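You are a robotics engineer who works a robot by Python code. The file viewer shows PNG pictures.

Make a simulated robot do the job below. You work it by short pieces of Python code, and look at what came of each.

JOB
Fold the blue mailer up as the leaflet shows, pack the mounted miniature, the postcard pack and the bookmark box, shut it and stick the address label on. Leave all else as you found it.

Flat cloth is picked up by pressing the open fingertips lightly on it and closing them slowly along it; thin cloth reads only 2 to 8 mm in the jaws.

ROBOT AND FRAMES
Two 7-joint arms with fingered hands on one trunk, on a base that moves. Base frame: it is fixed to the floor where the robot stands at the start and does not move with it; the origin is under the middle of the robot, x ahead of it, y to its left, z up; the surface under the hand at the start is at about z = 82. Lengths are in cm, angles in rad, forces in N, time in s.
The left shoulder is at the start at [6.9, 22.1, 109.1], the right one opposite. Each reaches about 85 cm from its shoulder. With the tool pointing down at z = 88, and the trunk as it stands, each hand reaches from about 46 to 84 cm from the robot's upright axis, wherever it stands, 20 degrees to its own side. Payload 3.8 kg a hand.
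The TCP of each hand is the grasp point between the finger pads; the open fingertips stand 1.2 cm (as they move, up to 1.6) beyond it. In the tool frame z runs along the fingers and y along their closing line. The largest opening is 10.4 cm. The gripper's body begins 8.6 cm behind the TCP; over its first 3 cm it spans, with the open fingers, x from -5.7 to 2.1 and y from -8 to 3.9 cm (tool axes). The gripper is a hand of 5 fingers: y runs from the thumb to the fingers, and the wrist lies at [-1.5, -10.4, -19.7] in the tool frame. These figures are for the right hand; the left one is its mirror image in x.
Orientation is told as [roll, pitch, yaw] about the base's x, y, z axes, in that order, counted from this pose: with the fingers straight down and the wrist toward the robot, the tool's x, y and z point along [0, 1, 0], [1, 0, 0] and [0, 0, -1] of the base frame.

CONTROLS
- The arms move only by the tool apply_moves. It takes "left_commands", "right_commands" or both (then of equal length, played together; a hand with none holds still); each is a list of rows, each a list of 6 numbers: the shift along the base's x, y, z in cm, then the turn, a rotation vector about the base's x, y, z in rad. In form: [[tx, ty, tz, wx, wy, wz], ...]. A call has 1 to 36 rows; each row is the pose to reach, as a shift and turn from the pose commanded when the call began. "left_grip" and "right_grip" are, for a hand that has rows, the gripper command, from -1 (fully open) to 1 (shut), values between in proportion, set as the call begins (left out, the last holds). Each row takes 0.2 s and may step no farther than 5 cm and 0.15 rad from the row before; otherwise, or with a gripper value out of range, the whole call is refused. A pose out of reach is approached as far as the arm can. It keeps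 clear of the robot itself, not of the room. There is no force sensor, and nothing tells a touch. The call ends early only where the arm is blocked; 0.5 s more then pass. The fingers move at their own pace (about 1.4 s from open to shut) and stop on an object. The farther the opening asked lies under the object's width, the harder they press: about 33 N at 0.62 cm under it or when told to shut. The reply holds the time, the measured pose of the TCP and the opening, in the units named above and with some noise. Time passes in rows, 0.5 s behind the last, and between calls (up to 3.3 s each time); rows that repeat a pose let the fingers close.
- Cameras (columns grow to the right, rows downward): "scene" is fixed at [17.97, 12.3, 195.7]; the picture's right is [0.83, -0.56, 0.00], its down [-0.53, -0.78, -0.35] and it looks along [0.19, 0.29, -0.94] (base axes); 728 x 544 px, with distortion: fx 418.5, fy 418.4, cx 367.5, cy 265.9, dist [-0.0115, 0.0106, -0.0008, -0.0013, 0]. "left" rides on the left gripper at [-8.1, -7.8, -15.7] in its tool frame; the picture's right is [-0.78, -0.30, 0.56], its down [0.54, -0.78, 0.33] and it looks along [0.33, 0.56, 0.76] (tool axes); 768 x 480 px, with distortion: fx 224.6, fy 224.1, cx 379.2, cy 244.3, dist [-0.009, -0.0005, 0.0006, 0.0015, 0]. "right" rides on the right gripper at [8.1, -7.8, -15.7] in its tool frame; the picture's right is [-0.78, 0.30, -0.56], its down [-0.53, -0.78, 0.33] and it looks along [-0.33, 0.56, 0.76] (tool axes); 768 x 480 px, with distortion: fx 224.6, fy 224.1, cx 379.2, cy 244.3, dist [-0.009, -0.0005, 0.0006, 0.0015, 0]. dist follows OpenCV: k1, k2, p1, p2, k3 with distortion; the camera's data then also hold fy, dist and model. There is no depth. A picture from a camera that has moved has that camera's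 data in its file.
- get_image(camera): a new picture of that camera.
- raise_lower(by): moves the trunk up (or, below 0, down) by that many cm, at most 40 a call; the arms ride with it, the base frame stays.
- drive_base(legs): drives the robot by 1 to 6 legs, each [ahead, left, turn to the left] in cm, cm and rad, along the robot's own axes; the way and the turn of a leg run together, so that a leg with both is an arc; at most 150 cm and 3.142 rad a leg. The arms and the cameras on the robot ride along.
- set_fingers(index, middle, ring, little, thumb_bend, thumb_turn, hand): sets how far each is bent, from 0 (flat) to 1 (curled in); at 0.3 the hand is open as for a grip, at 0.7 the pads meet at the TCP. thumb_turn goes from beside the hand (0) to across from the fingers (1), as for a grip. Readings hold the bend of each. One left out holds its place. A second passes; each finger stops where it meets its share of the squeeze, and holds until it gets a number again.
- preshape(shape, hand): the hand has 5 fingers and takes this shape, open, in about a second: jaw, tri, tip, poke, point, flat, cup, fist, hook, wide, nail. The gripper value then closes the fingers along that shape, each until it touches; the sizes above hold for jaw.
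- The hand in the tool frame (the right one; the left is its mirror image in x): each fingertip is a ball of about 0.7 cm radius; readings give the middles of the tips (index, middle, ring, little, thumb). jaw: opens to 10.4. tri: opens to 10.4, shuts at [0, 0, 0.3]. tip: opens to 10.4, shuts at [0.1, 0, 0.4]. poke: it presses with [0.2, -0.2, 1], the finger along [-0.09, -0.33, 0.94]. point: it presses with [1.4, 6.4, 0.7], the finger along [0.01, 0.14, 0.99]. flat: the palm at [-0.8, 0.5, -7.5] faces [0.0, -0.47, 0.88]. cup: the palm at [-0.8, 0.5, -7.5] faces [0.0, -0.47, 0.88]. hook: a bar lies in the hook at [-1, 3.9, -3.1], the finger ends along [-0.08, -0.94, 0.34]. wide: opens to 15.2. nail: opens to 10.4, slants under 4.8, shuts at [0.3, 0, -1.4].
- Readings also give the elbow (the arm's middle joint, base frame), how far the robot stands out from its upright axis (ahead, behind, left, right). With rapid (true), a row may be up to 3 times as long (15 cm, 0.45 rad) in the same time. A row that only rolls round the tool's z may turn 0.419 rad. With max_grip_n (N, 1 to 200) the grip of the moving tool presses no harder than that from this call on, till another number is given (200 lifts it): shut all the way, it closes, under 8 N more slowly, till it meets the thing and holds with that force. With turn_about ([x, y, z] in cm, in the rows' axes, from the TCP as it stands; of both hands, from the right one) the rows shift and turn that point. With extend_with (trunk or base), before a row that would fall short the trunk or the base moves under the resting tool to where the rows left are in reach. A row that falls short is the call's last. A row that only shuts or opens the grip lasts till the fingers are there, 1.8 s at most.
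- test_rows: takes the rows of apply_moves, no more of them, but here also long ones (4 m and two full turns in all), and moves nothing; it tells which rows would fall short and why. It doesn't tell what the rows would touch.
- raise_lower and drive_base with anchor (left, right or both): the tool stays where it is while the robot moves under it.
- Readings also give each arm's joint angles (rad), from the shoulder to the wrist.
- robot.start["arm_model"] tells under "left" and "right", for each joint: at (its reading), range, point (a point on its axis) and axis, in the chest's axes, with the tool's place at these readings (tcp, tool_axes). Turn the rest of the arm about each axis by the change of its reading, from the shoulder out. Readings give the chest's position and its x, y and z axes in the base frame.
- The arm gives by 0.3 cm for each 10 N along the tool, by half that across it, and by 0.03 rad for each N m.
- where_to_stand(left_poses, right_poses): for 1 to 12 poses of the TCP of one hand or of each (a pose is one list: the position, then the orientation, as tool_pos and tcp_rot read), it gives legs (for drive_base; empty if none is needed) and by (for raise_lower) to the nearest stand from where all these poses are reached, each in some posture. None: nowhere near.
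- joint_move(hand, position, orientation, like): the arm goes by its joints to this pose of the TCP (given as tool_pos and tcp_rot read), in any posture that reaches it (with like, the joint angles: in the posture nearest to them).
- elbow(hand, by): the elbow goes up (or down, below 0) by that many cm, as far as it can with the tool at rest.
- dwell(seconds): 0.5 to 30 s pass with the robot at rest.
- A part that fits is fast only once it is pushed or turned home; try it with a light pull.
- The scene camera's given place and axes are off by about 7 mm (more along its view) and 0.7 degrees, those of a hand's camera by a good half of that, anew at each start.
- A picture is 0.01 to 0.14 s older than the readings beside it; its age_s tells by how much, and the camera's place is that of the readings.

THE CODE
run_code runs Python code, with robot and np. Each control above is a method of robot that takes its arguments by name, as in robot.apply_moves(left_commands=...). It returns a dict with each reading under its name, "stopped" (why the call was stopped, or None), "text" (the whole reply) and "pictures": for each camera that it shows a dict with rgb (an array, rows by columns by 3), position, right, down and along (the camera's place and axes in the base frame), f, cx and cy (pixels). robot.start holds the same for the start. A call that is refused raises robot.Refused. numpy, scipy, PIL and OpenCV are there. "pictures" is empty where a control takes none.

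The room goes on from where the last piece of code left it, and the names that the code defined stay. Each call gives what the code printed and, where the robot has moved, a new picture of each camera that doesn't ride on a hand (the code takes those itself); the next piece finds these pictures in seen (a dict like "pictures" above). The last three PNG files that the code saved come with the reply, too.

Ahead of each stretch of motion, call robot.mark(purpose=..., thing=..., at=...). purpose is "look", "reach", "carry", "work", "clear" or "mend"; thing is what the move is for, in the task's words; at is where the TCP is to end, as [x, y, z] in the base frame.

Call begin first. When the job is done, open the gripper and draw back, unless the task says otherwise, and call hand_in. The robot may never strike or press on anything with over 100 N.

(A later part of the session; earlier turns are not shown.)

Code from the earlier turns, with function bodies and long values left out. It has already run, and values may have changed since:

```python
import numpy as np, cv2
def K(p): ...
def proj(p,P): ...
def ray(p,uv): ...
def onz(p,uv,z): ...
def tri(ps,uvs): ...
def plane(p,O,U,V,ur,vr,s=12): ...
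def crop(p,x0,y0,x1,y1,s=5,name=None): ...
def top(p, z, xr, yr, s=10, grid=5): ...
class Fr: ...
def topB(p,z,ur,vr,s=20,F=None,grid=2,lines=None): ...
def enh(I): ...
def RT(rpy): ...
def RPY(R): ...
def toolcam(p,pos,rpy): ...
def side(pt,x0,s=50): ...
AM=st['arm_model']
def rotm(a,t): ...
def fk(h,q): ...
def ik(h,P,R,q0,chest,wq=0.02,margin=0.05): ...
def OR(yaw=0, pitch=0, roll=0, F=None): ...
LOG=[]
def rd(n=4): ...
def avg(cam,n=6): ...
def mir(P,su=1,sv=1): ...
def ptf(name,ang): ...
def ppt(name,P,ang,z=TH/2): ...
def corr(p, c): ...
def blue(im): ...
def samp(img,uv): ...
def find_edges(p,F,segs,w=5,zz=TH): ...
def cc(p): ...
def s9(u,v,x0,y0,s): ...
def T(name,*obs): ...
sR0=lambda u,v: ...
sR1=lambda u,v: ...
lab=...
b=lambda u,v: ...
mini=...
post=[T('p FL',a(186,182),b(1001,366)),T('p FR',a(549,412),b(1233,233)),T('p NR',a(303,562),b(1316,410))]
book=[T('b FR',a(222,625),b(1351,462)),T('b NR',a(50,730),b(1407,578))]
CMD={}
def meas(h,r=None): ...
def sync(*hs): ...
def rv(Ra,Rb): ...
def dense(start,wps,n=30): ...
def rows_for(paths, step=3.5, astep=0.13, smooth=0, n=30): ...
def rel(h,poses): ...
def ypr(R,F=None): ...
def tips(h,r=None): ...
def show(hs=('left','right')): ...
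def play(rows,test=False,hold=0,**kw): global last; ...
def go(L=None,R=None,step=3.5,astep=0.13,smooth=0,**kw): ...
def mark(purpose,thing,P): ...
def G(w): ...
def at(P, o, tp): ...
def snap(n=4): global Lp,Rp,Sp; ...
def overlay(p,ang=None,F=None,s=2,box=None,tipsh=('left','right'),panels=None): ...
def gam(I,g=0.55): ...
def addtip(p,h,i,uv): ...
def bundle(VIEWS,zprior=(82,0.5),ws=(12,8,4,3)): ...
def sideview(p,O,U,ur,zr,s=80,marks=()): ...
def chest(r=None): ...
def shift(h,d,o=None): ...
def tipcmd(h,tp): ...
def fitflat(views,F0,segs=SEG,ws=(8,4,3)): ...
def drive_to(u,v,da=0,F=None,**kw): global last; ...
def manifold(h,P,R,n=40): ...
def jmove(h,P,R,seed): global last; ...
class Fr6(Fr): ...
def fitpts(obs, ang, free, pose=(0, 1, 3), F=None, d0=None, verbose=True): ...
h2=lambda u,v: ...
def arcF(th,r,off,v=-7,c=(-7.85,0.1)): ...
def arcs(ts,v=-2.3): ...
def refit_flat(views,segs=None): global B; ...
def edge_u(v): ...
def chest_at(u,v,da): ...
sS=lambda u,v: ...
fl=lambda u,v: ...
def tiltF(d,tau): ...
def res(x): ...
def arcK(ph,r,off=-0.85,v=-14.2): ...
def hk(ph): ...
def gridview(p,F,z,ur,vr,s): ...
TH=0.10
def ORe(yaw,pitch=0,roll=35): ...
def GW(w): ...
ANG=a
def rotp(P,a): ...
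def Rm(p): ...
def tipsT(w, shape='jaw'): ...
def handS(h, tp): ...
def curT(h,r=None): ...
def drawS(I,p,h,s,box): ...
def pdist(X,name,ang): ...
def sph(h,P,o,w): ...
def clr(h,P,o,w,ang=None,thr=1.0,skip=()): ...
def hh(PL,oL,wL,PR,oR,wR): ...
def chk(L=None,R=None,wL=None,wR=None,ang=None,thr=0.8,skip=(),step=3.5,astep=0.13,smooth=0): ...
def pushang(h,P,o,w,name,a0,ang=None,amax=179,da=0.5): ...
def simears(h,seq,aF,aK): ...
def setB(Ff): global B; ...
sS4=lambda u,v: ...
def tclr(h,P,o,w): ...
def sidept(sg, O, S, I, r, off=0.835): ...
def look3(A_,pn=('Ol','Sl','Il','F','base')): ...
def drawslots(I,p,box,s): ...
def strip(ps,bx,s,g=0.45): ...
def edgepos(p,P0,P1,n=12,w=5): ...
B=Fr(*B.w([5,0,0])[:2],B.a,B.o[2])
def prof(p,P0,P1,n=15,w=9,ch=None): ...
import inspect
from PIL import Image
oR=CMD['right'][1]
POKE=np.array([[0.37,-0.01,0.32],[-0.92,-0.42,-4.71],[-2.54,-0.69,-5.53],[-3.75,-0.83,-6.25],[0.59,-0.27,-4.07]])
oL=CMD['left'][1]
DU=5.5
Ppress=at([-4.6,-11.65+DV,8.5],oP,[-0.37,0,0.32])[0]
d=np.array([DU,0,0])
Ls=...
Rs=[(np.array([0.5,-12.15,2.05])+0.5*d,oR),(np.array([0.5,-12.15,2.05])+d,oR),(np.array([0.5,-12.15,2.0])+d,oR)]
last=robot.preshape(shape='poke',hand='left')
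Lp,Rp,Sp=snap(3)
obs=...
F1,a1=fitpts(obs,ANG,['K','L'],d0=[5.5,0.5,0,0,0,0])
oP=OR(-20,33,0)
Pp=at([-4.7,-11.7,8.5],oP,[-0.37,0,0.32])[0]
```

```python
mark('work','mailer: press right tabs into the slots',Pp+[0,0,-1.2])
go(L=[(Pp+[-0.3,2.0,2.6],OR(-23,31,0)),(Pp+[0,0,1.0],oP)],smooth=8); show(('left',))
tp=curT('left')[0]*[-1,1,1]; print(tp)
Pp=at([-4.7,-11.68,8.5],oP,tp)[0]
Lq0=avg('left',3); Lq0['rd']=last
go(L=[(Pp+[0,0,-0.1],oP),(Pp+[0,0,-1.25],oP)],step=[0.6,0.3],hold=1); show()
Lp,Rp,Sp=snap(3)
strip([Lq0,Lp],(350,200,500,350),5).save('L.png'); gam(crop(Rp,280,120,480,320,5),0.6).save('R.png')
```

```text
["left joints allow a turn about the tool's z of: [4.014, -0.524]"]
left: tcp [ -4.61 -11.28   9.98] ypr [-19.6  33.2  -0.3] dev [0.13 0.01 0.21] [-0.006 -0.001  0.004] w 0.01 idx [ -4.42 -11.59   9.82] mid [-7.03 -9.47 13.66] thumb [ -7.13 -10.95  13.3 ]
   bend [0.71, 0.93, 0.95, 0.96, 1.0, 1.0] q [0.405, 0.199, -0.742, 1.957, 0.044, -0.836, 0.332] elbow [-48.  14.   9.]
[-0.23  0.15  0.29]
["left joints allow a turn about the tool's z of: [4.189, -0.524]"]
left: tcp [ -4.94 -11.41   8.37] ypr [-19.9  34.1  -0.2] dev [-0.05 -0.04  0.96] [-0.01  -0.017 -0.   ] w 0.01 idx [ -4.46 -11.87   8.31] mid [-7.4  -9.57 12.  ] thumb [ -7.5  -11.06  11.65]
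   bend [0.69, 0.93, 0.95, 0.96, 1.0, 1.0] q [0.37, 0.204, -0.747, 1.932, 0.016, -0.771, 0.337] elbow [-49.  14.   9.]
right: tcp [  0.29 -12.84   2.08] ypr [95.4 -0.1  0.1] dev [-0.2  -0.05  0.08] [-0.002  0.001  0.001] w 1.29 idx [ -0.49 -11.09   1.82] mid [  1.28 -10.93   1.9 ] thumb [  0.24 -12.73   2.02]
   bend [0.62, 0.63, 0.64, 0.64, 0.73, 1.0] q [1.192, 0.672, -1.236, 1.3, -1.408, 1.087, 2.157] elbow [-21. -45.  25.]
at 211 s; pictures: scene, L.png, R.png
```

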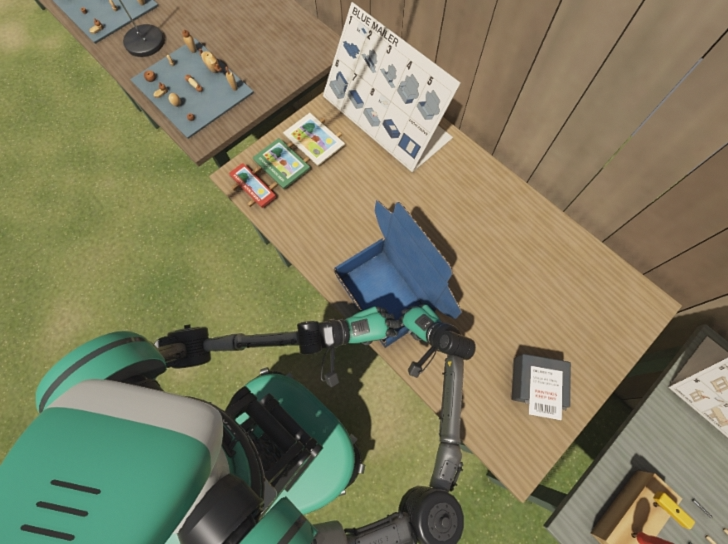

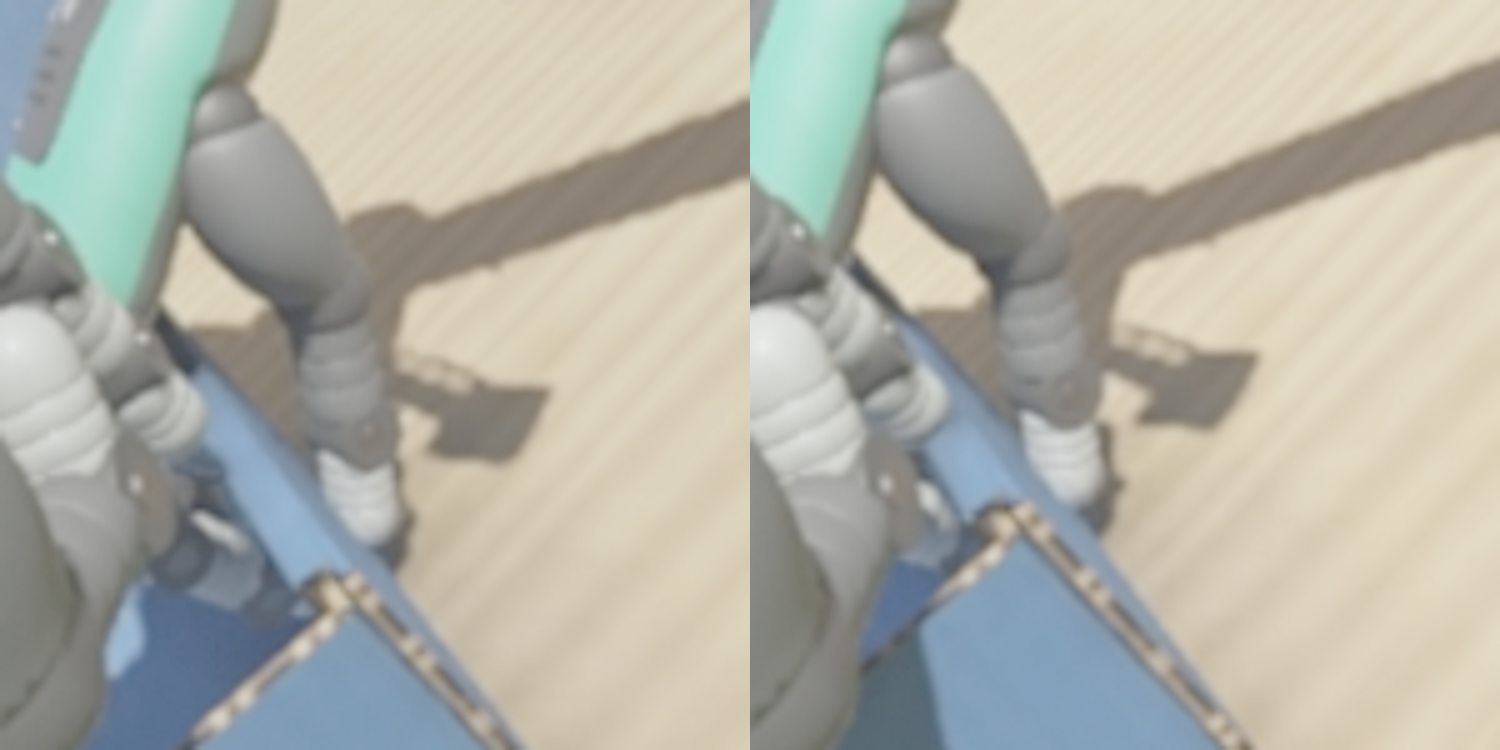

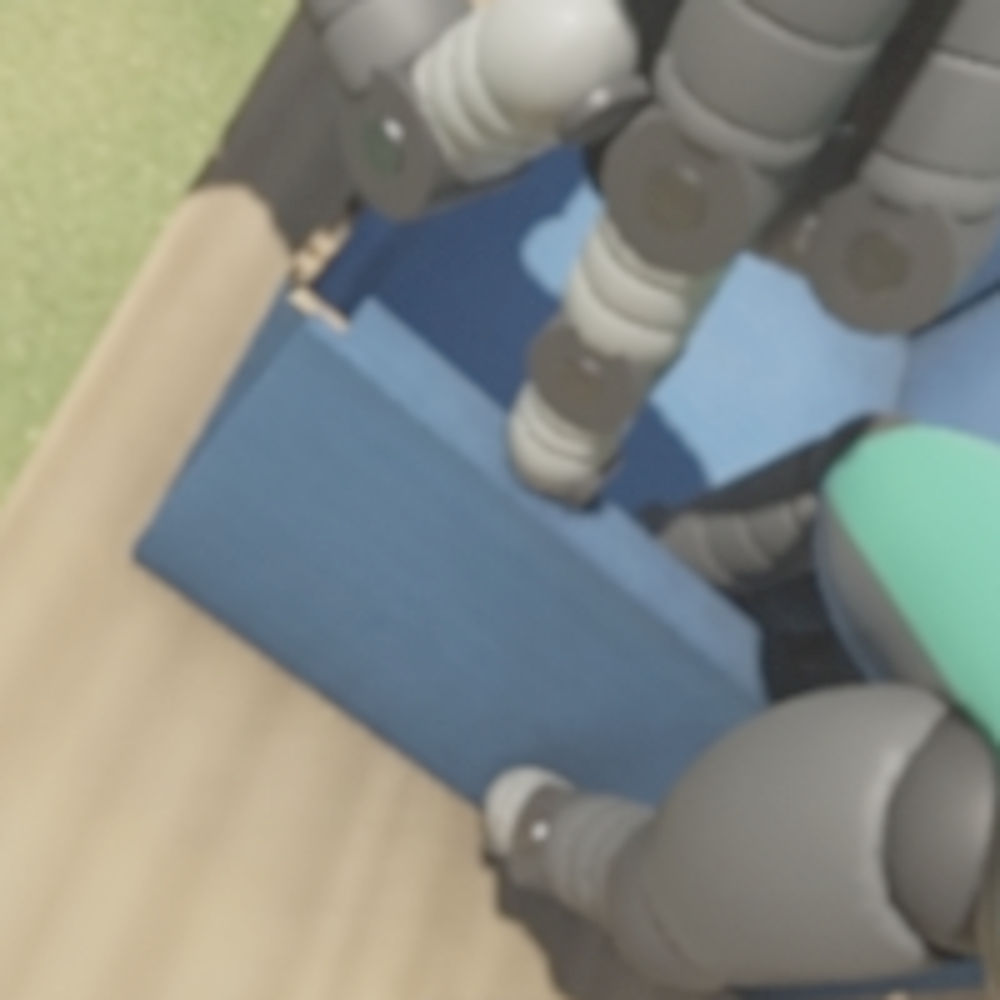

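```python
mark('clear','mailer: let go of the right side wall',[0.3,-11.0,2.0])
last=robot.set_fingers(thumb_bend=0.5,hand='right'); LOG.append(last); show(('right',))
go(R=[shift('right',[0,0.9,0]),shift('right',[0,1.8,0.1])],step=[0.15,0.3]); show()
Lp,Rp,Sp=snap(3)
gam(crop(Lp,330,200,500,370,6),0.45).save('L.png'); gam(crop(Rp,280,120,480,320,5),0.6).save('R.png')
```

```text
right: tcp [  0.27 -12.69   2.14] ypr [95.4 -0.1 -0.1] dev [-0.22  0.1   0.14] [-0.001 -0.001  0.001] w 3.74 idx [ -0.53 -10.82   1.71] mid [  1.34 -10.7    1.94] thumb [  0.84 -15.78   1.86]
   bend [0.6, 0.62, 0.64, 0.64, 0.53, 1.0] q [1.192, 0.674, -1.236, 1.306, -1.41, 1.084, 2.161] elbow [-21. -45.  25.]
["right joints allow a turn about the tool's z of: [0.524, -0.873]"]
left: tcp [ -4.9  -11.36   8.52] ypr [-19.8  34.1  -0.1] dev [-0.01  0.01  1.11] [-0.008 -0.018  0.002] w 0.01 idx [ -4.75 -11.6    8.3 ] mid [-7.37 -9.53 12.15] thumb [ -7.47 -11.01  11.79]
   bend [0.71, 0.93, 0.95, 0.96, 1.0, 1.0] q [0.374, 0.202, -0.747, 1.93, 0.017, -0.771, 0.335] elbow [-49.  14.   8.]
right: tcp [  0.39 -11.05   2.05] ypr [95.3 -0.1 -0.1] dev [-0.09 -0.06 -0.05] [-0.001 -0.001 -0.001] w 3.78 idx [-0.33 -9.19  1.67] mid [ 1.33 -9.1   1.81] thumb [  1.1  -14.26   1.71]
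   bend [0.61, 0.63, 0.64, 0.64, 0.52, 1.0] q [1.204, 0.625, -1.244, 1.271, -1.424, 1.079, 2.18] elbow [-20. -44.  25.]
at 216 s; pictures: scene, L.png, R.png
```

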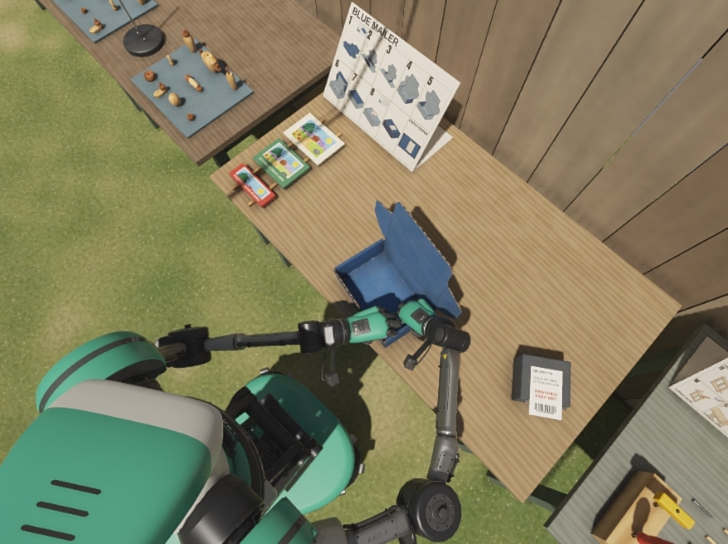

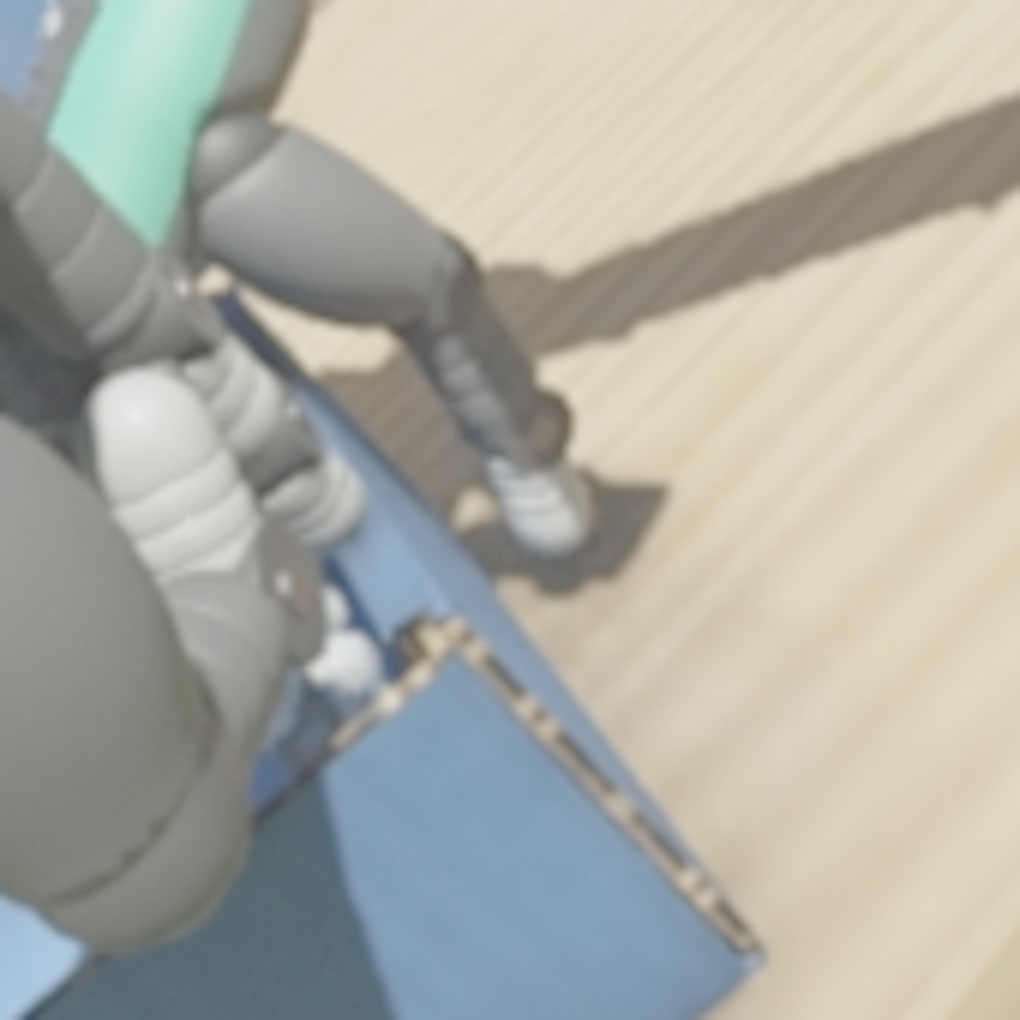

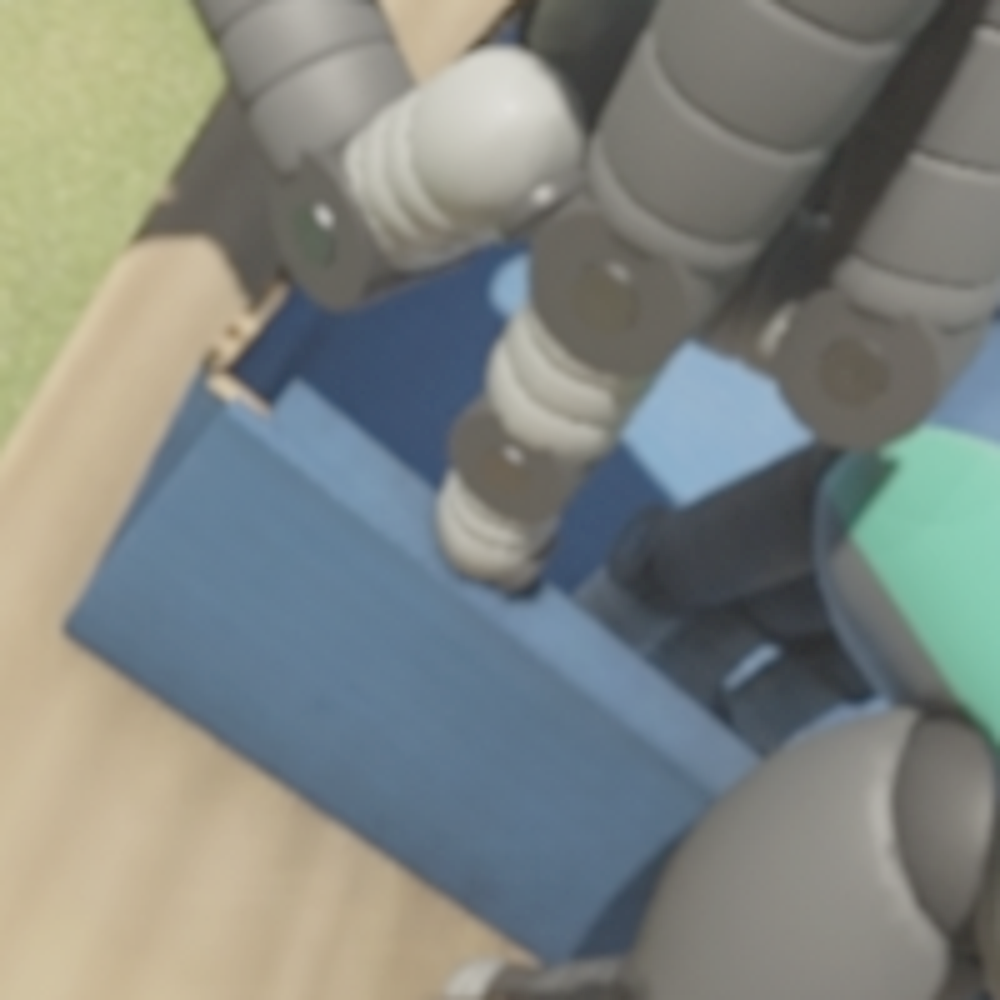

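```python
mark('clear','mailer: lift off the right roll',[-5,4,15])
go(L=[shift('left',[0,0,1.4]),(Pp+[-0.3,1.5,3.0],OR(-22,31,0)),([-4,5,15],OR(-35,22,0))],step=[0.4,2,3.5]); show()
Lp,Rp,Sp=snap(4)
gam(crop(Lp,340,160,520,320,6),0.45).save('L.png'); gam(crop(Rp,280,120,480,320,5),0.6).save('R.png')
gam(overlay(Lp,ANG,B,6,(340,160,520,320),panels=['Ir','Or','base']),0.45).save('L2.png')
```

```text
["left joints allow a turn about the tool's z of: [2.967, -1.92]"]
left: tcp [-4.1   5.12 15.01] ypr [-35.   22.3  -0.1] dev [-0.1   0.12  0.01] [-0.004 -0.003  0.   ] w 0.01 idx [-4.04  4.88 14.78] mid [-5.35  7.07 19.17] thumb [-5.9   5.71 18.73]
   bend [0.71, 0.93, 0.95, 0.96, 1.0, 1.0] q [0.714, 0.63, -0.548, 1.861, 1.091, -0.981, -0.202] elbow [-46.  27.  17.]
right: tcp [  0.47 -11.09   2.16] ypr [95.3 -0.1  0.1] dev [-0.02 -0.1   0.06] [-0.001  0.001 -0.001] w 3.78 idx [-0.26 -9.23  1.78] mid [ 1.4  -9.14  1.92] thumb [  1.17 -14.3    1.82]
   bend [0.61, 0.63, 0.64, 0.64, 0.52, 1.0] q [1.204, 0.627, -1.243, 1.272, -1.424, 1.08, 2.178] elbow [-20. -44.  25.]
at 218 s; pictures: scene, L.png, R.png, L2.png
```

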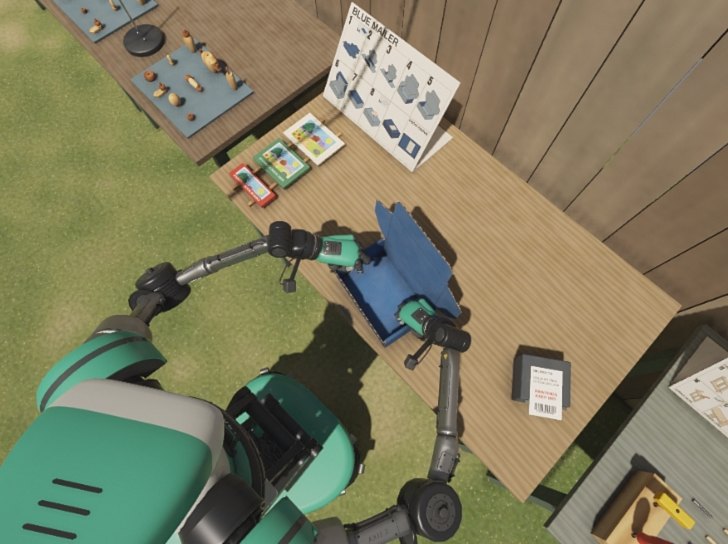

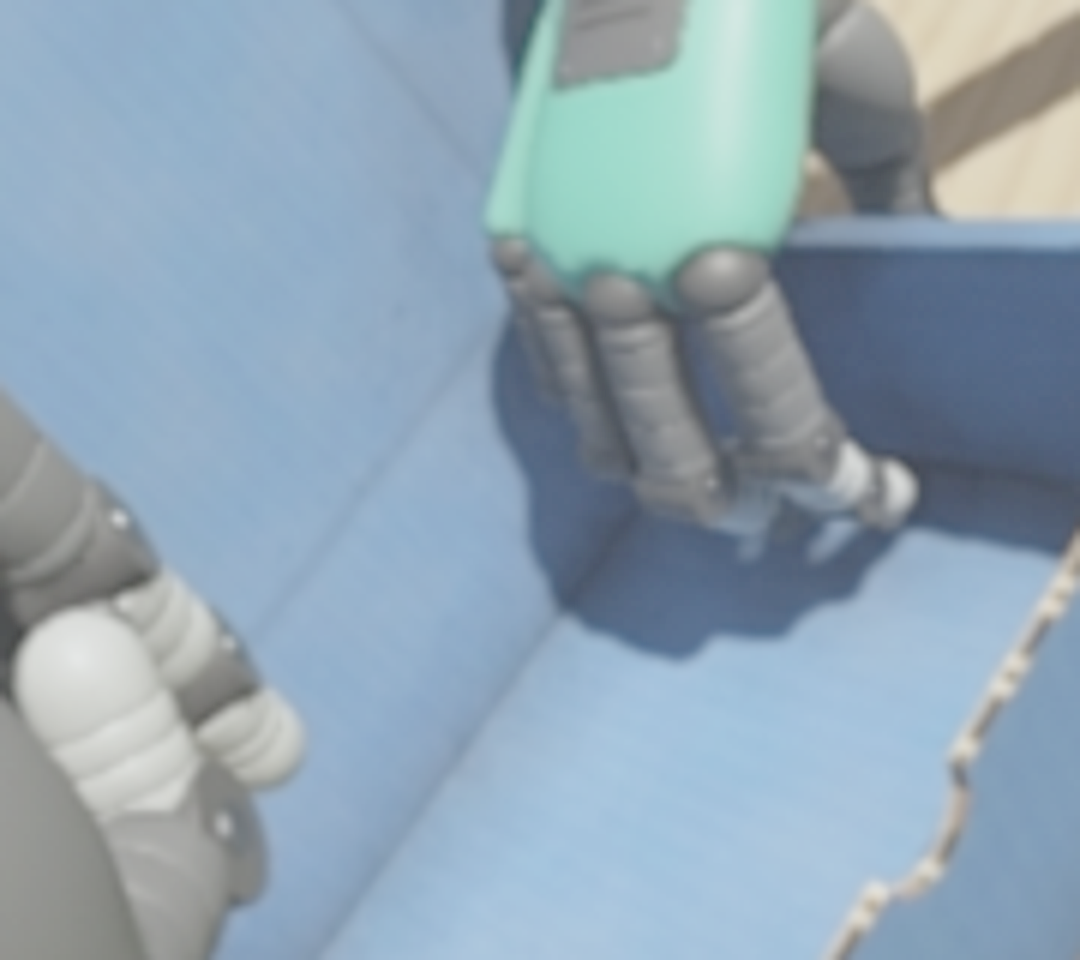

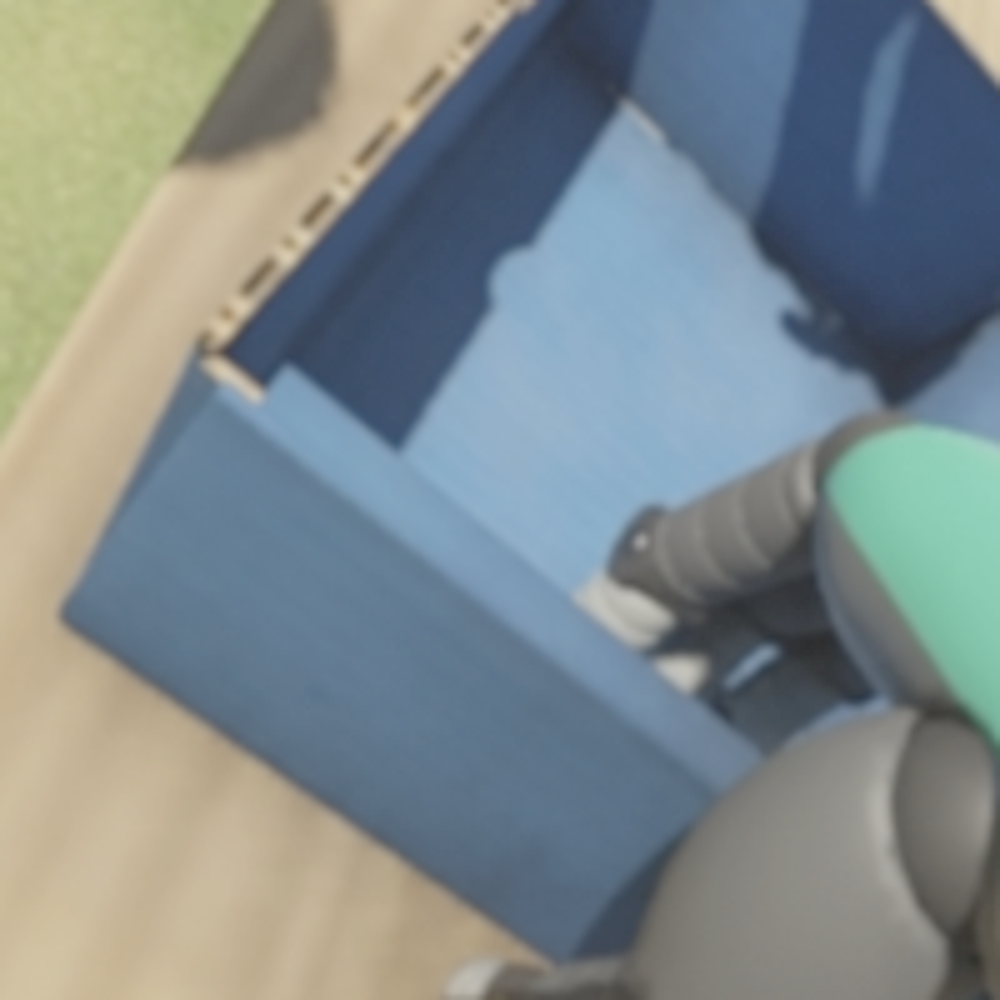

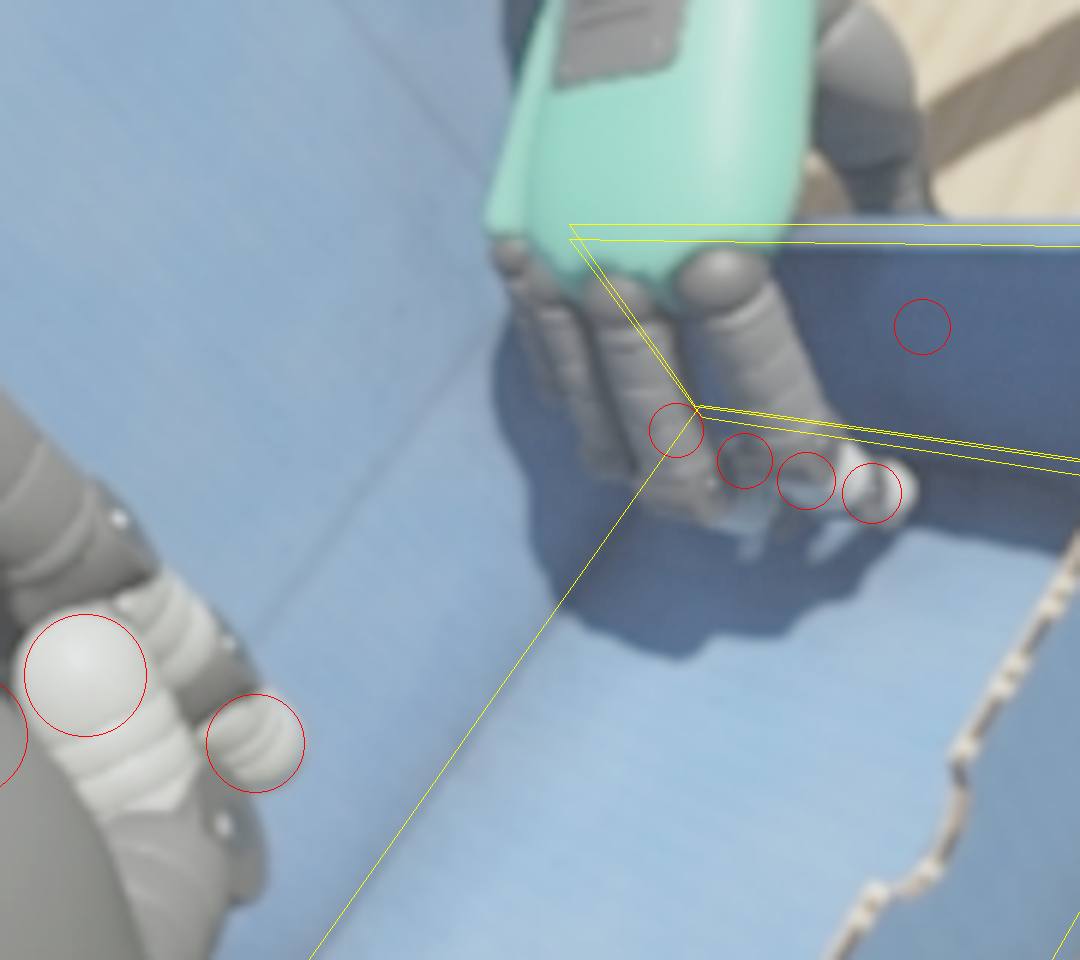

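```python
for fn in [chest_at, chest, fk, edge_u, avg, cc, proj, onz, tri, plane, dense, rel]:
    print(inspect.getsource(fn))
for h in ('left','right'): print(h,AM[h]['range'])
st=[]
for r in LOG:
    s=tuple(np.round(r['robot x, y, heading'],1))
    if not st or np.abs(np.array(s)-st[-1]).max()>1: st.append(np.array(s))
print([np.round(B.l([s[0],s[1],0])[:2],1) for s in st], [round(s[2],2) for s in st])
print('edge',[round(edge_u(v),1) for v in (-60,-40,-20,0,20,40,55)])
for n,X in dict(mini=mini,post=post,book=book,lab=lab).items(): print(n,np.round(B.l(np.array(X)),1))
print(B.o,np.degrees(B.a))
print(robot.start['text'][:1500])
```

```text
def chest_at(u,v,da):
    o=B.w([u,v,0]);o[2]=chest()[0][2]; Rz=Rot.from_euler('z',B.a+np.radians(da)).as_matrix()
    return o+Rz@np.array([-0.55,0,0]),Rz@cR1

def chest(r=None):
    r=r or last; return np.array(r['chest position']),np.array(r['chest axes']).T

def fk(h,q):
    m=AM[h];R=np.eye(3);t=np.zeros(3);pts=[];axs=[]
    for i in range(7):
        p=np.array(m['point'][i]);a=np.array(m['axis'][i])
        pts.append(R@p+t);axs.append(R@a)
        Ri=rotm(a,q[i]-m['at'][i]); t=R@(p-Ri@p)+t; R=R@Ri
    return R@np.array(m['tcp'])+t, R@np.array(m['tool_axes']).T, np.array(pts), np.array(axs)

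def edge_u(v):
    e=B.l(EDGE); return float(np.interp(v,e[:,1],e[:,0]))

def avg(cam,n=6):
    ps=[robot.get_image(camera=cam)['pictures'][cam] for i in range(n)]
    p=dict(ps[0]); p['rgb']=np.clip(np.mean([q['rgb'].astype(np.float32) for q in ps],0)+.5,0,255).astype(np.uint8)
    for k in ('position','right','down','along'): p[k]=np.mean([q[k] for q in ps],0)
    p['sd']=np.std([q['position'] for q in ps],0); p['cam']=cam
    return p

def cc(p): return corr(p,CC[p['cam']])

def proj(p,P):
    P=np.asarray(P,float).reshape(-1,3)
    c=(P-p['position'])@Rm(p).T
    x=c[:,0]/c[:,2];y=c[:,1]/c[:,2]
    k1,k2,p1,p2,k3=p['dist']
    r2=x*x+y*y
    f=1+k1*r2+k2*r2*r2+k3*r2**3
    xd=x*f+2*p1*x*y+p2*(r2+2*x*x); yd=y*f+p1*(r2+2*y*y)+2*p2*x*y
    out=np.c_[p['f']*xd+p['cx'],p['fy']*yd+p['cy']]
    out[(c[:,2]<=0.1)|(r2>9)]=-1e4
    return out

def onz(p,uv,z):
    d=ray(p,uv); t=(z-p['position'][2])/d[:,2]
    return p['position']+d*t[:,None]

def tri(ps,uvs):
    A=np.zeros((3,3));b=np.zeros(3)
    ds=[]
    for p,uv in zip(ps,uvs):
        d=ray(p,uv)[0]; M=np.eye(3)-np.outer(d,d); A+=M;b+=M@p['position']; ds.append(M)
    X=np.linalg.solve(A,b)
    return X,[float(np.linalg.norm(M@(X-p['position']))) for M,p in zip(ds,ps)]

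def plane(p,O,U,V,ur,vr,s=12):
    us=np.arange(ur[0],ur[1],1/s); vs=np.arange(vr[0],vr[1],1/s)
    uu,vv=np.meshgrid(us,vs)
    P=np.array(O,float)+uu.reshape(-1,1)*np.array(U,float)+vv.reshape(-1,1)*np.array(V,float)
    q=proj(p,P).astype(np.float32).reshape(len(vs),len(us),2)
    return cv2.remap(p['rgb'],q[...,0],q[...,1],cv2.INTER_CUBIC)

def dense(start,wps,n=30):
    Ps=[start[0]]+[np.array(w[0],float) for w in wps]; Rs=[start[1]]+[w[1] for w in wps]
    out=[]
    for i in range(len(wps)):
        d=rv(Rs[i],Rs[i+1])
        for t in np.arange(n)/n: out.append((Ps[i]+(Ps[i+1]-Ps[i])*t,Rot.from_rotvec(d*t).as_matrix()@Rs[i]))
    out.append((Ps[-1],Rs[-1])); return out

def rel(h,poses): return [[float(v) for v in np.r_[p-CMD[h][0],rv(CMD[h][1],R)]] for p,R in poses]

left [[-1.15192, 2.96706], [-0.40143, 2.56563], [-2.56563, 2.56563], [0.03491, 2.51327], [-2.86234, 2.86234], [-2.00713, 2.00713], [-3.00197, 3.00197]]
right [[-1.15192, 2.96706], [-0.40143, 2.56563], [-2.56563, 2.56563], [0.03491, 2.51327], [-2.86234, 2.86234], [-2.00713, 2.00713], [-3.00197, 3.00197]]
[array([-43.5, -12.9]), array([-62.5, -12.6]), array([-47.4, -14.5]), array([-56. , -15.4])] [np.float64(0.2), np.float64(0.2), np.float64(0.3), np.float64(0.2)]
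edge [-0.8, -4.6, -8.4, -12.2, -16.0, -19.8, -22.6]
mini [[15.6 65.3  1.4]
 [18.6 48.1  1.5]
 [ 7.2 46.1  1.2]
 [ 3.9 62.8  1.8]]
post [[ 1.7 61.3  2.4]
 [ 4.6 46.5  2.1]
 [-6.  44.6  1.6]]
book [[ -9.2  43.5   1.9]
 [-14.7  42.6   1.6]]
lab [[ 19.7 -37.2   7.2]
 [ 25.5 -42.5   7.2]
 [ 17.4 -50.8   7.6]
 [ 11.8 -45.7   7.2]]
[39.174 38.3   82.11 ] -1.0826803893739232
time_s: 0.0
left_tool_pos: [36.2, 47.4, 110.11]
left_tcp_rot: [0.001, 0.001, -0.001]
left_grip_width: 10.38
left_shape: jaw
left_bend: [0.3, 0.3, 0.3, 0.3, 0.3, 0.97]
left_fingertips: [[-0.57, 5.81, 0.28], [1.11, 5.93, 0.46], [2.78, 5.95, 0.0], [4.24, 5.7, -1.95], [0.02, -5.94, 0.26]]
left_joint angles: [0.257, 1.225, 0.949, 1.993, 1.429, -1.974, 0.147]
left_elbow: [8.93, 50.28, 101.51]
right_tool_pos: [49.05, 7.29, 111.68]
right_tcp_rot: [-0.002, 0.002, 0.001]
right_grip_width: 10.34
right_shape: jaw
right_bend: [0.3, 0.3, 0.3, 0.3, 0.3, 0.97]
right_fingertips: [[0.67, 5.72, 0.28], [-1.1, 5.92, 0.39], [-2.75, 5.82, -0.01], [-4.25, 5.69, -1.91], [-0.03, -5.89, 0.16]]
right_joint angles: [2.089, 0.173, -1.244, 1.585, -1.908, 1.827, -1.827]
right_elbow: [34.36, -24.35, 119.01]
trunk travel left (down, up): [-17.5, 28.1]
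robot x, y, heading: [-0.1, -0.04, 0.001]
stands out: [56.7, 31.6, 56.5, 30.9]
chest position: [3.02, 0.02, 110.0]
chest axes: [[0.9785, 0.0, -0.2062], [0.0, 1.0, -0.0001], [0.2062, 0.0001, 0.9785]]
at 218 s; pictures: none, as the robot has not moved
```

```python
def flappt(sg,a,r,th,ang=None,off=0.835):
    k='Dl' if sg>0 else 'Dr'; an=dict(ANG if ang is None else ang); an[k]=th
    return ppt(k,(15.35+a,sg*(11.05+r)),an,z=TH/2-off)[0]
def tuckpt(v,r,th,ang=None,off=0.0):
    an=dict(ANG if ang is None else ang); an['T']=th
    return ppt('T',(30.6+r,v),an,z=TH/2-off)[0]
print(TH,flappt(1,7.8,5.3,0),flappt(1,7.8,5.3,90),tuckpt(3,5.7,0),tuckpt(3,5.7,100))
def seqik(h,poses,ch,q0=None,pr=True):
    q=np.array(last[h+'_joint angles'] if q0 is None else q0); prev=None; out=[]
    for name,P,o in poses:
        if prev is not None:
            for Pm,om in dense((B.w(prev[0]),prev[1]),[(B.w(P),o)],6)[1:-1]: q,e,pts=ik(h,Pm,om,q,ch)
        q,e,pts=ik(h,B.w(P),o,q,ch); prev=(P,o); out.append((e,q))
        if pr: print(f'  {name:10s} e {e:.1f} q {np.round(q,2)} elbow {np.round(B.l(pts[3]),0)}')
    return out
PL=[('now',B.l(CMD['left'][0]),CMD['left'][1]),('sw0',flappt(1,7.8,5.3,0),OR(-92,40)),('sw100',flappt(1,7.8,5.3,100),OR(-80,40)),('tuck0',tuckpt(4,5.7,0),OR(0,15)),('tuck60',tuckpt(4,5.7,100),OR(0,60)),('tuck85',tuckpt(4,5.7,100),OR(0,85)),
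 ('pin',[-1,-3,1.3],OR(-60,6)),('mini',[11.3,55.5,1],OR(10,0)),('box',[0,0,1],OR(0,0)),('post',[-2,53,1],OR(10,0)),('book',[-13,51,1],OR(10,0)),('e0',flappt(1,12,3,92),OR(-80,40)),('e1',flappt(1,12,3,92,dict(ANG,L=60)),OR(-80,40))]
PR=[('now',B.l(CMD['right'][0]),CMD['right'][1]),('up',[0,-10,12],OR(85,0)),('pin',[-1,3,1.3],OR(60,6)),('sw0',flappt(-1,7.8,5.3,0),OR(92,40)),('sw100',flappt(-1,7.8,5.3,100),OR(80,40)),('e1',flappt(-1,12,3,92,dict(ANG,L=60)),OR(80,40)),('back',[10,-2,4],OR(90,20))]
for stand in [(-47,0,3),(-50,0,3)]:
    ch=chest_at(*stand); print(stand); seqik('left',PL,ch); print(' right'); seqik('right',PR,ch)
```

```text
0.1 [ 9.794 16.35  15.31 ] [ 3.692 11.885 15.951] [10.338  3.    28.475] [ 4.056  3.    22.408]
(-47, 0, 3)
  now        e 0.0 q [ 0.45  0.68 -0.61  2.37  0.53 -1.12  0.39] elbow [-35.  40.  15.]
  sw0        e 0.0 q [ 1.08  0.4  -0.45  0.75  1.94 -1.68 -1.51] elbow [-21.  34.  23.]
  sw100      e 0.0 q [ 0.63  0.54 -0.32  1.55  1.87 -1.28 -1.13] elbow [-30.  37.  16.]
  tuck0      e 0.0 q [ 1.68  0.49 -1.35  1.77  0.79 -1.45  1.19] elbow [-18.  35.  37.]
  tuck60     e 0.0 q [ 0.52  0.44 -0.97  2.19 -0.85 -1.15  1.16] elbow [-32.  33.  12.]
  tuck85     e 0.0 q [ 0.43  0.44 -1.01  1.96 -1.59 -1.03  1.72] elbow [-34.  33.  11.]
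  pin        e 0.0 q [ 1.02  0.56 -1.31  1.76  1.01 -0.82  0.05] elbow [-24.  36.  21.]
  mini       e 0.0 q [ 1.01  0.99 -0.96  0.92  1.29 -0.77 -0.03] elbow [-30.  46.  27.]
  box        e 0.0 q [ 0.94  0.39 -1.28  1.82  0.32 -1.48  1.23] elbow [-23.  32.  18.]
  post       e 0.0 q [ 0.74  1.53 -1.07  1.63  1.24 -0.54  0.42] elbow [-43.  51.  34.]
  book       e 0.0 q [ 0.67  1.88 -1.27  2.    0.93 -0.3   0.84] elbow [-49.  51.  42.]
  e0         e 0.0 q [ 0.78  0.53 -0.35  1.44  1.89 -1.32 -1.1 ] elbow [-27.  37.  18.]
  e1         e 0.0 q [ 0.31  0.61 -0.2   1.8   1.88 -1.24 -1.18] elbow [-37.  39.  13.]
 right
  now        e 0.0 q [ 1.15  0.86 -1.3   1.59 -1.33  1.1   2.06] elbow [-23. -41.  26.]
  up         e 0.0 q [ 1.42  0.97 -1.41  1.8  -1.29  1.06  2.41] elbow [-23. -43.  32.]
  pin        e 0.0 q [ 0.36  0.19 -0.48  1.84 -2.52  1.3   2.73] elbow [-32. -26.   9.]
  sw0        e 0.0 q [ 1.2   0.77 -1.09  0.94 -0.57  1.43  1.52] elbow [-21. -39.  27.]
  sw100      e 0.0 q [ 1.04  1.1  -1.12  1.64 -0.5   0.85  1.65] elbow [-28. -46.  28.]
  e1         e 0.0 q [ 0.83  1.28 -1.1   1.88 -0.38  0.74  1.45] elbow [-33. -49.  29.]
  back       e 0.0 q [ 1.24  0.53 -1.36  1.04 -0.87  1.01  1.72] elbow [-17. -33.  26.]
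(-50, 0, 3)
  now        e 0.0 q [ 0.52  0.64 -0.62  2.26  0.57 -1.1   0.35] elbow [-36.  39.  15.]
  sw0        e 0.3 q [ 1.38  0.22 -0.37  0.14  1.72 -1.78 -1.76] elbow [-20.  29.  31.]
  sw100      e 7.2 q [ 1.37  0.14 -0.24  0.08  1.64 -1.78 -1.71] elbow [-19.  27.  31.]
  tuck0      e 10.6 q [ 1.92 -0.35 -1.57  0.08  1.37 -1.37  0.41] elbow [-22.  11.  43.]
  tuck60     e 26.9 q [ 1.78 -0.35 -1.54  0.08  1.11 -1.07  0.55] elbow [-21.  11.  39.]
  tuck85     e 14.0 q [ 0.96 -0.35 -1.72  0.08 -1.41 -1.8   2.73] elbow [-27.  10.  19.]
  pin        e 10.9 q [ 1.32 -0.27 -0.85  0.08 -1.73  1.23  2.1 ] elbow [-21.  13.  29.]
  mini       e 1.2 q [ 1.35  0.58 -1.17  0.08 -1.48  0.79  2.58] elbow [-23.  37.  29.]
  box        e 17.6 q [ 1.4  -0.35 -1.69  0.08 -1.6   1.15  2.95] elbow [-22.  11.  29.]
  post       e 45.1 q [ 1.3  -0.35 -2.52  0.08 -1.68  1.6   2.95] elbow [-23.  12.  25.]
  book       e 46.1 q [ 1.23 -0.35 -2.52  0.08 -1.61  1.7   2.95] elbow [-24.  12.  23.]
  e0         e 24.5 q [ 1.78 -0.35 -2.52  0.08 -0.14  1.47  1.98] elbow [-20.  12.  37.]
  e1         e 26.1 q [ 1.6  -0.35 -2.52  0.08 -0.06  1.63  1.79] elbow [-20.  12.  32.]
 right
  now        e 0.0 q [ 1.19  0.78 -1.32  1.44 -1.3   1.13  1.99] elbow [-24. -40.  27.]
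  up         e 0.0 q [ 1.45  0.9  -1.42  1.66 -1.26  1.08  2.34] elbow [-24. -42.  32.]
  pin        e 0.0 q [ 0.47  0.21 -0.51  1.73 -2.45  1.26  2.73] elbow [-32. -26.  10.]
  sw0        e 0.0 q [ 1.3   0.61 -1.16  0.63 -0.56  1.55  1.46] elbow [-21. -35.  28.]
  sw100      e 0.0 q [ 1.11  1.01 -1.16  1.5  -0.5   0.91  1.65] elbow [-29. -44.  28.]
  e1         e 0.0 q [ 0.91  1.19 -1.14  1.76 -0.41  0.79  1.49] elbow [-34. -48.  28.]
  back       e 0.0 q [ 1.29  0.39 -1.37  0.77 -0.82  1.1   1.62] elbow [-19. -29.  26.]
at 218 s; pictures: none, as the robot has not moved
```

```python
oRp=OR(78,6,0)
Ls=[([-3,13,16],OR(-48,28)),([0,21,16.5],OR(-60,35))]
Rs=[([-0.3,-11.6,10.8],OR(93,0)),([-2.0,-4,11.0],OR(84,4))]
chk(L=Ls,R=Rs,wL=POKE,wR=6.0,thr=1.2)
go(L=Ls,R=Rs,test=True);
```

```text
0 L[-3.6  8.2 15.4]  []  R[  0.2 -11.2   5.5]  []   
 1 L[-3.2 11.3 15.8]  []  R[ -0.1 -11.5   9. ]  []   
 2 L[-2.4 14.5 16.1]  []  R[ -0.6 -10.2  10.8]  []   
 3 L[-1.2 17.8 16.3]  []  R[-1.3 -7.1 10.9]  []   
 4 L[ 0.  21.  16.5]  []  R[-2. -4. 11.]  []   
left [ 1.08  0.51 -0.37  0.83  1.83 -1.46 -1.36]
right [ 1.51  0.64 -1.51  1.51 -1.4   0.86  2.67]
5 rows: every row is in reach
left fingertips at the last pose, as now bent (base frame): [[39.6, 59.0, 98.5], [38.9, 62.4, 102.3], [40.0, 63.8, 102.8], [40.8, 64.9, 103.1], [37.8, 61.3, 101.9]]
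right fingertips at the last pose, as now bent (base frame): [[36.7, 36.2, 92.9], [38.4, 35.9, 93.1], [39.9, 35.5, 93.5], [41.4, 35.4, 94.6], [37.0, 30.9, 92.7]]
at 218 s; pictures: scene
```

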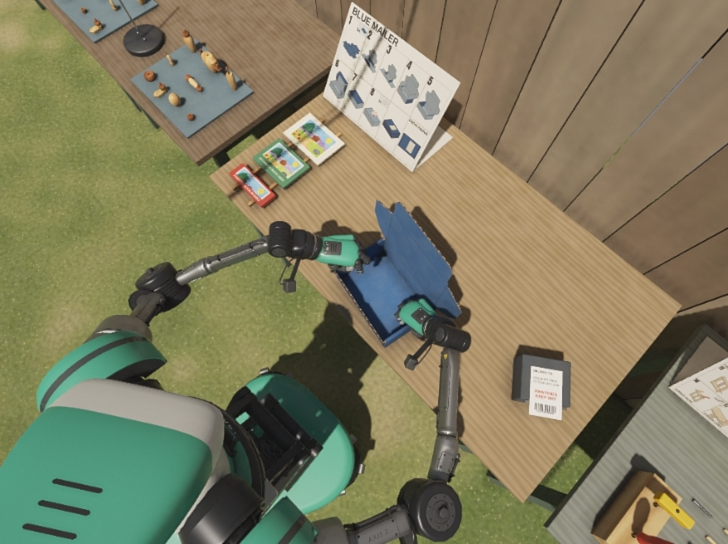

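```python
mark('reach','mailer: left dust flap',[0,21,16.5])
go(L=Ls,R=Rs,smooth=5,step=3.0,right_grip=G(6.0)); 
drive_to(-46.5,0,3,anchor='both'); show()
Lp,Rp,Sp=snap(4)
gam(overlay(Lp,ANG,B,2),0.7).save('L.png'); gam(overlay(Rp,ANG,B,2),0.7).save('R.png'); gam(overlay(Sp,ANG,B,5,(310,180,490,380)),0.7).save('S.png')
```

```text
["left joints allow a turn about the tool's z of: [0.175, -3.665]", "right joints allow a turn about the tool's z of: [0.175, -1.396]"]
drive [11.657 13.746] -0.1955364599815193 None [-46.519   0.351] 3.6036946879495453
left: tcp [-0.08 21.27 16.35] ypr [-59.8  35.2  -0.1] dev [0. 0. 0.] [0. 0. 0.] w 0.01 idx [-0.09 20.98 16.16] mid [-0.83 24.31 19.93] thumb [-1.86 23.23 19.58]
   bend [0.71, 0.93, 0.95, 0.96, 1.0, 1.0] q [0.227, 0.86, -0.031, 1.943, 1.852, -1.007, -0.915] elbow [-40.  45.  17.]
right: tcp [-2.   -3.96 11.09] ypr [83.9  4.1 -0.2] dev [0. 0. 0.] [0. 0. 0.] w 5.85 idx [-2.25 -0.21 10.99] mid [-0.45 -0.36 11.03] thumb [-2.34 -7.7  10.53]
   bend [0.47, 0.47, 0.47, 0.47, 0.48, 1.0] q [1.211, 0.923, -1.208, 1.93, -1.487, 1.016, 2.595] elbow [-22. -42.  28.]
at 225 s; pictures: scene, L.png, R.png, S.png
```

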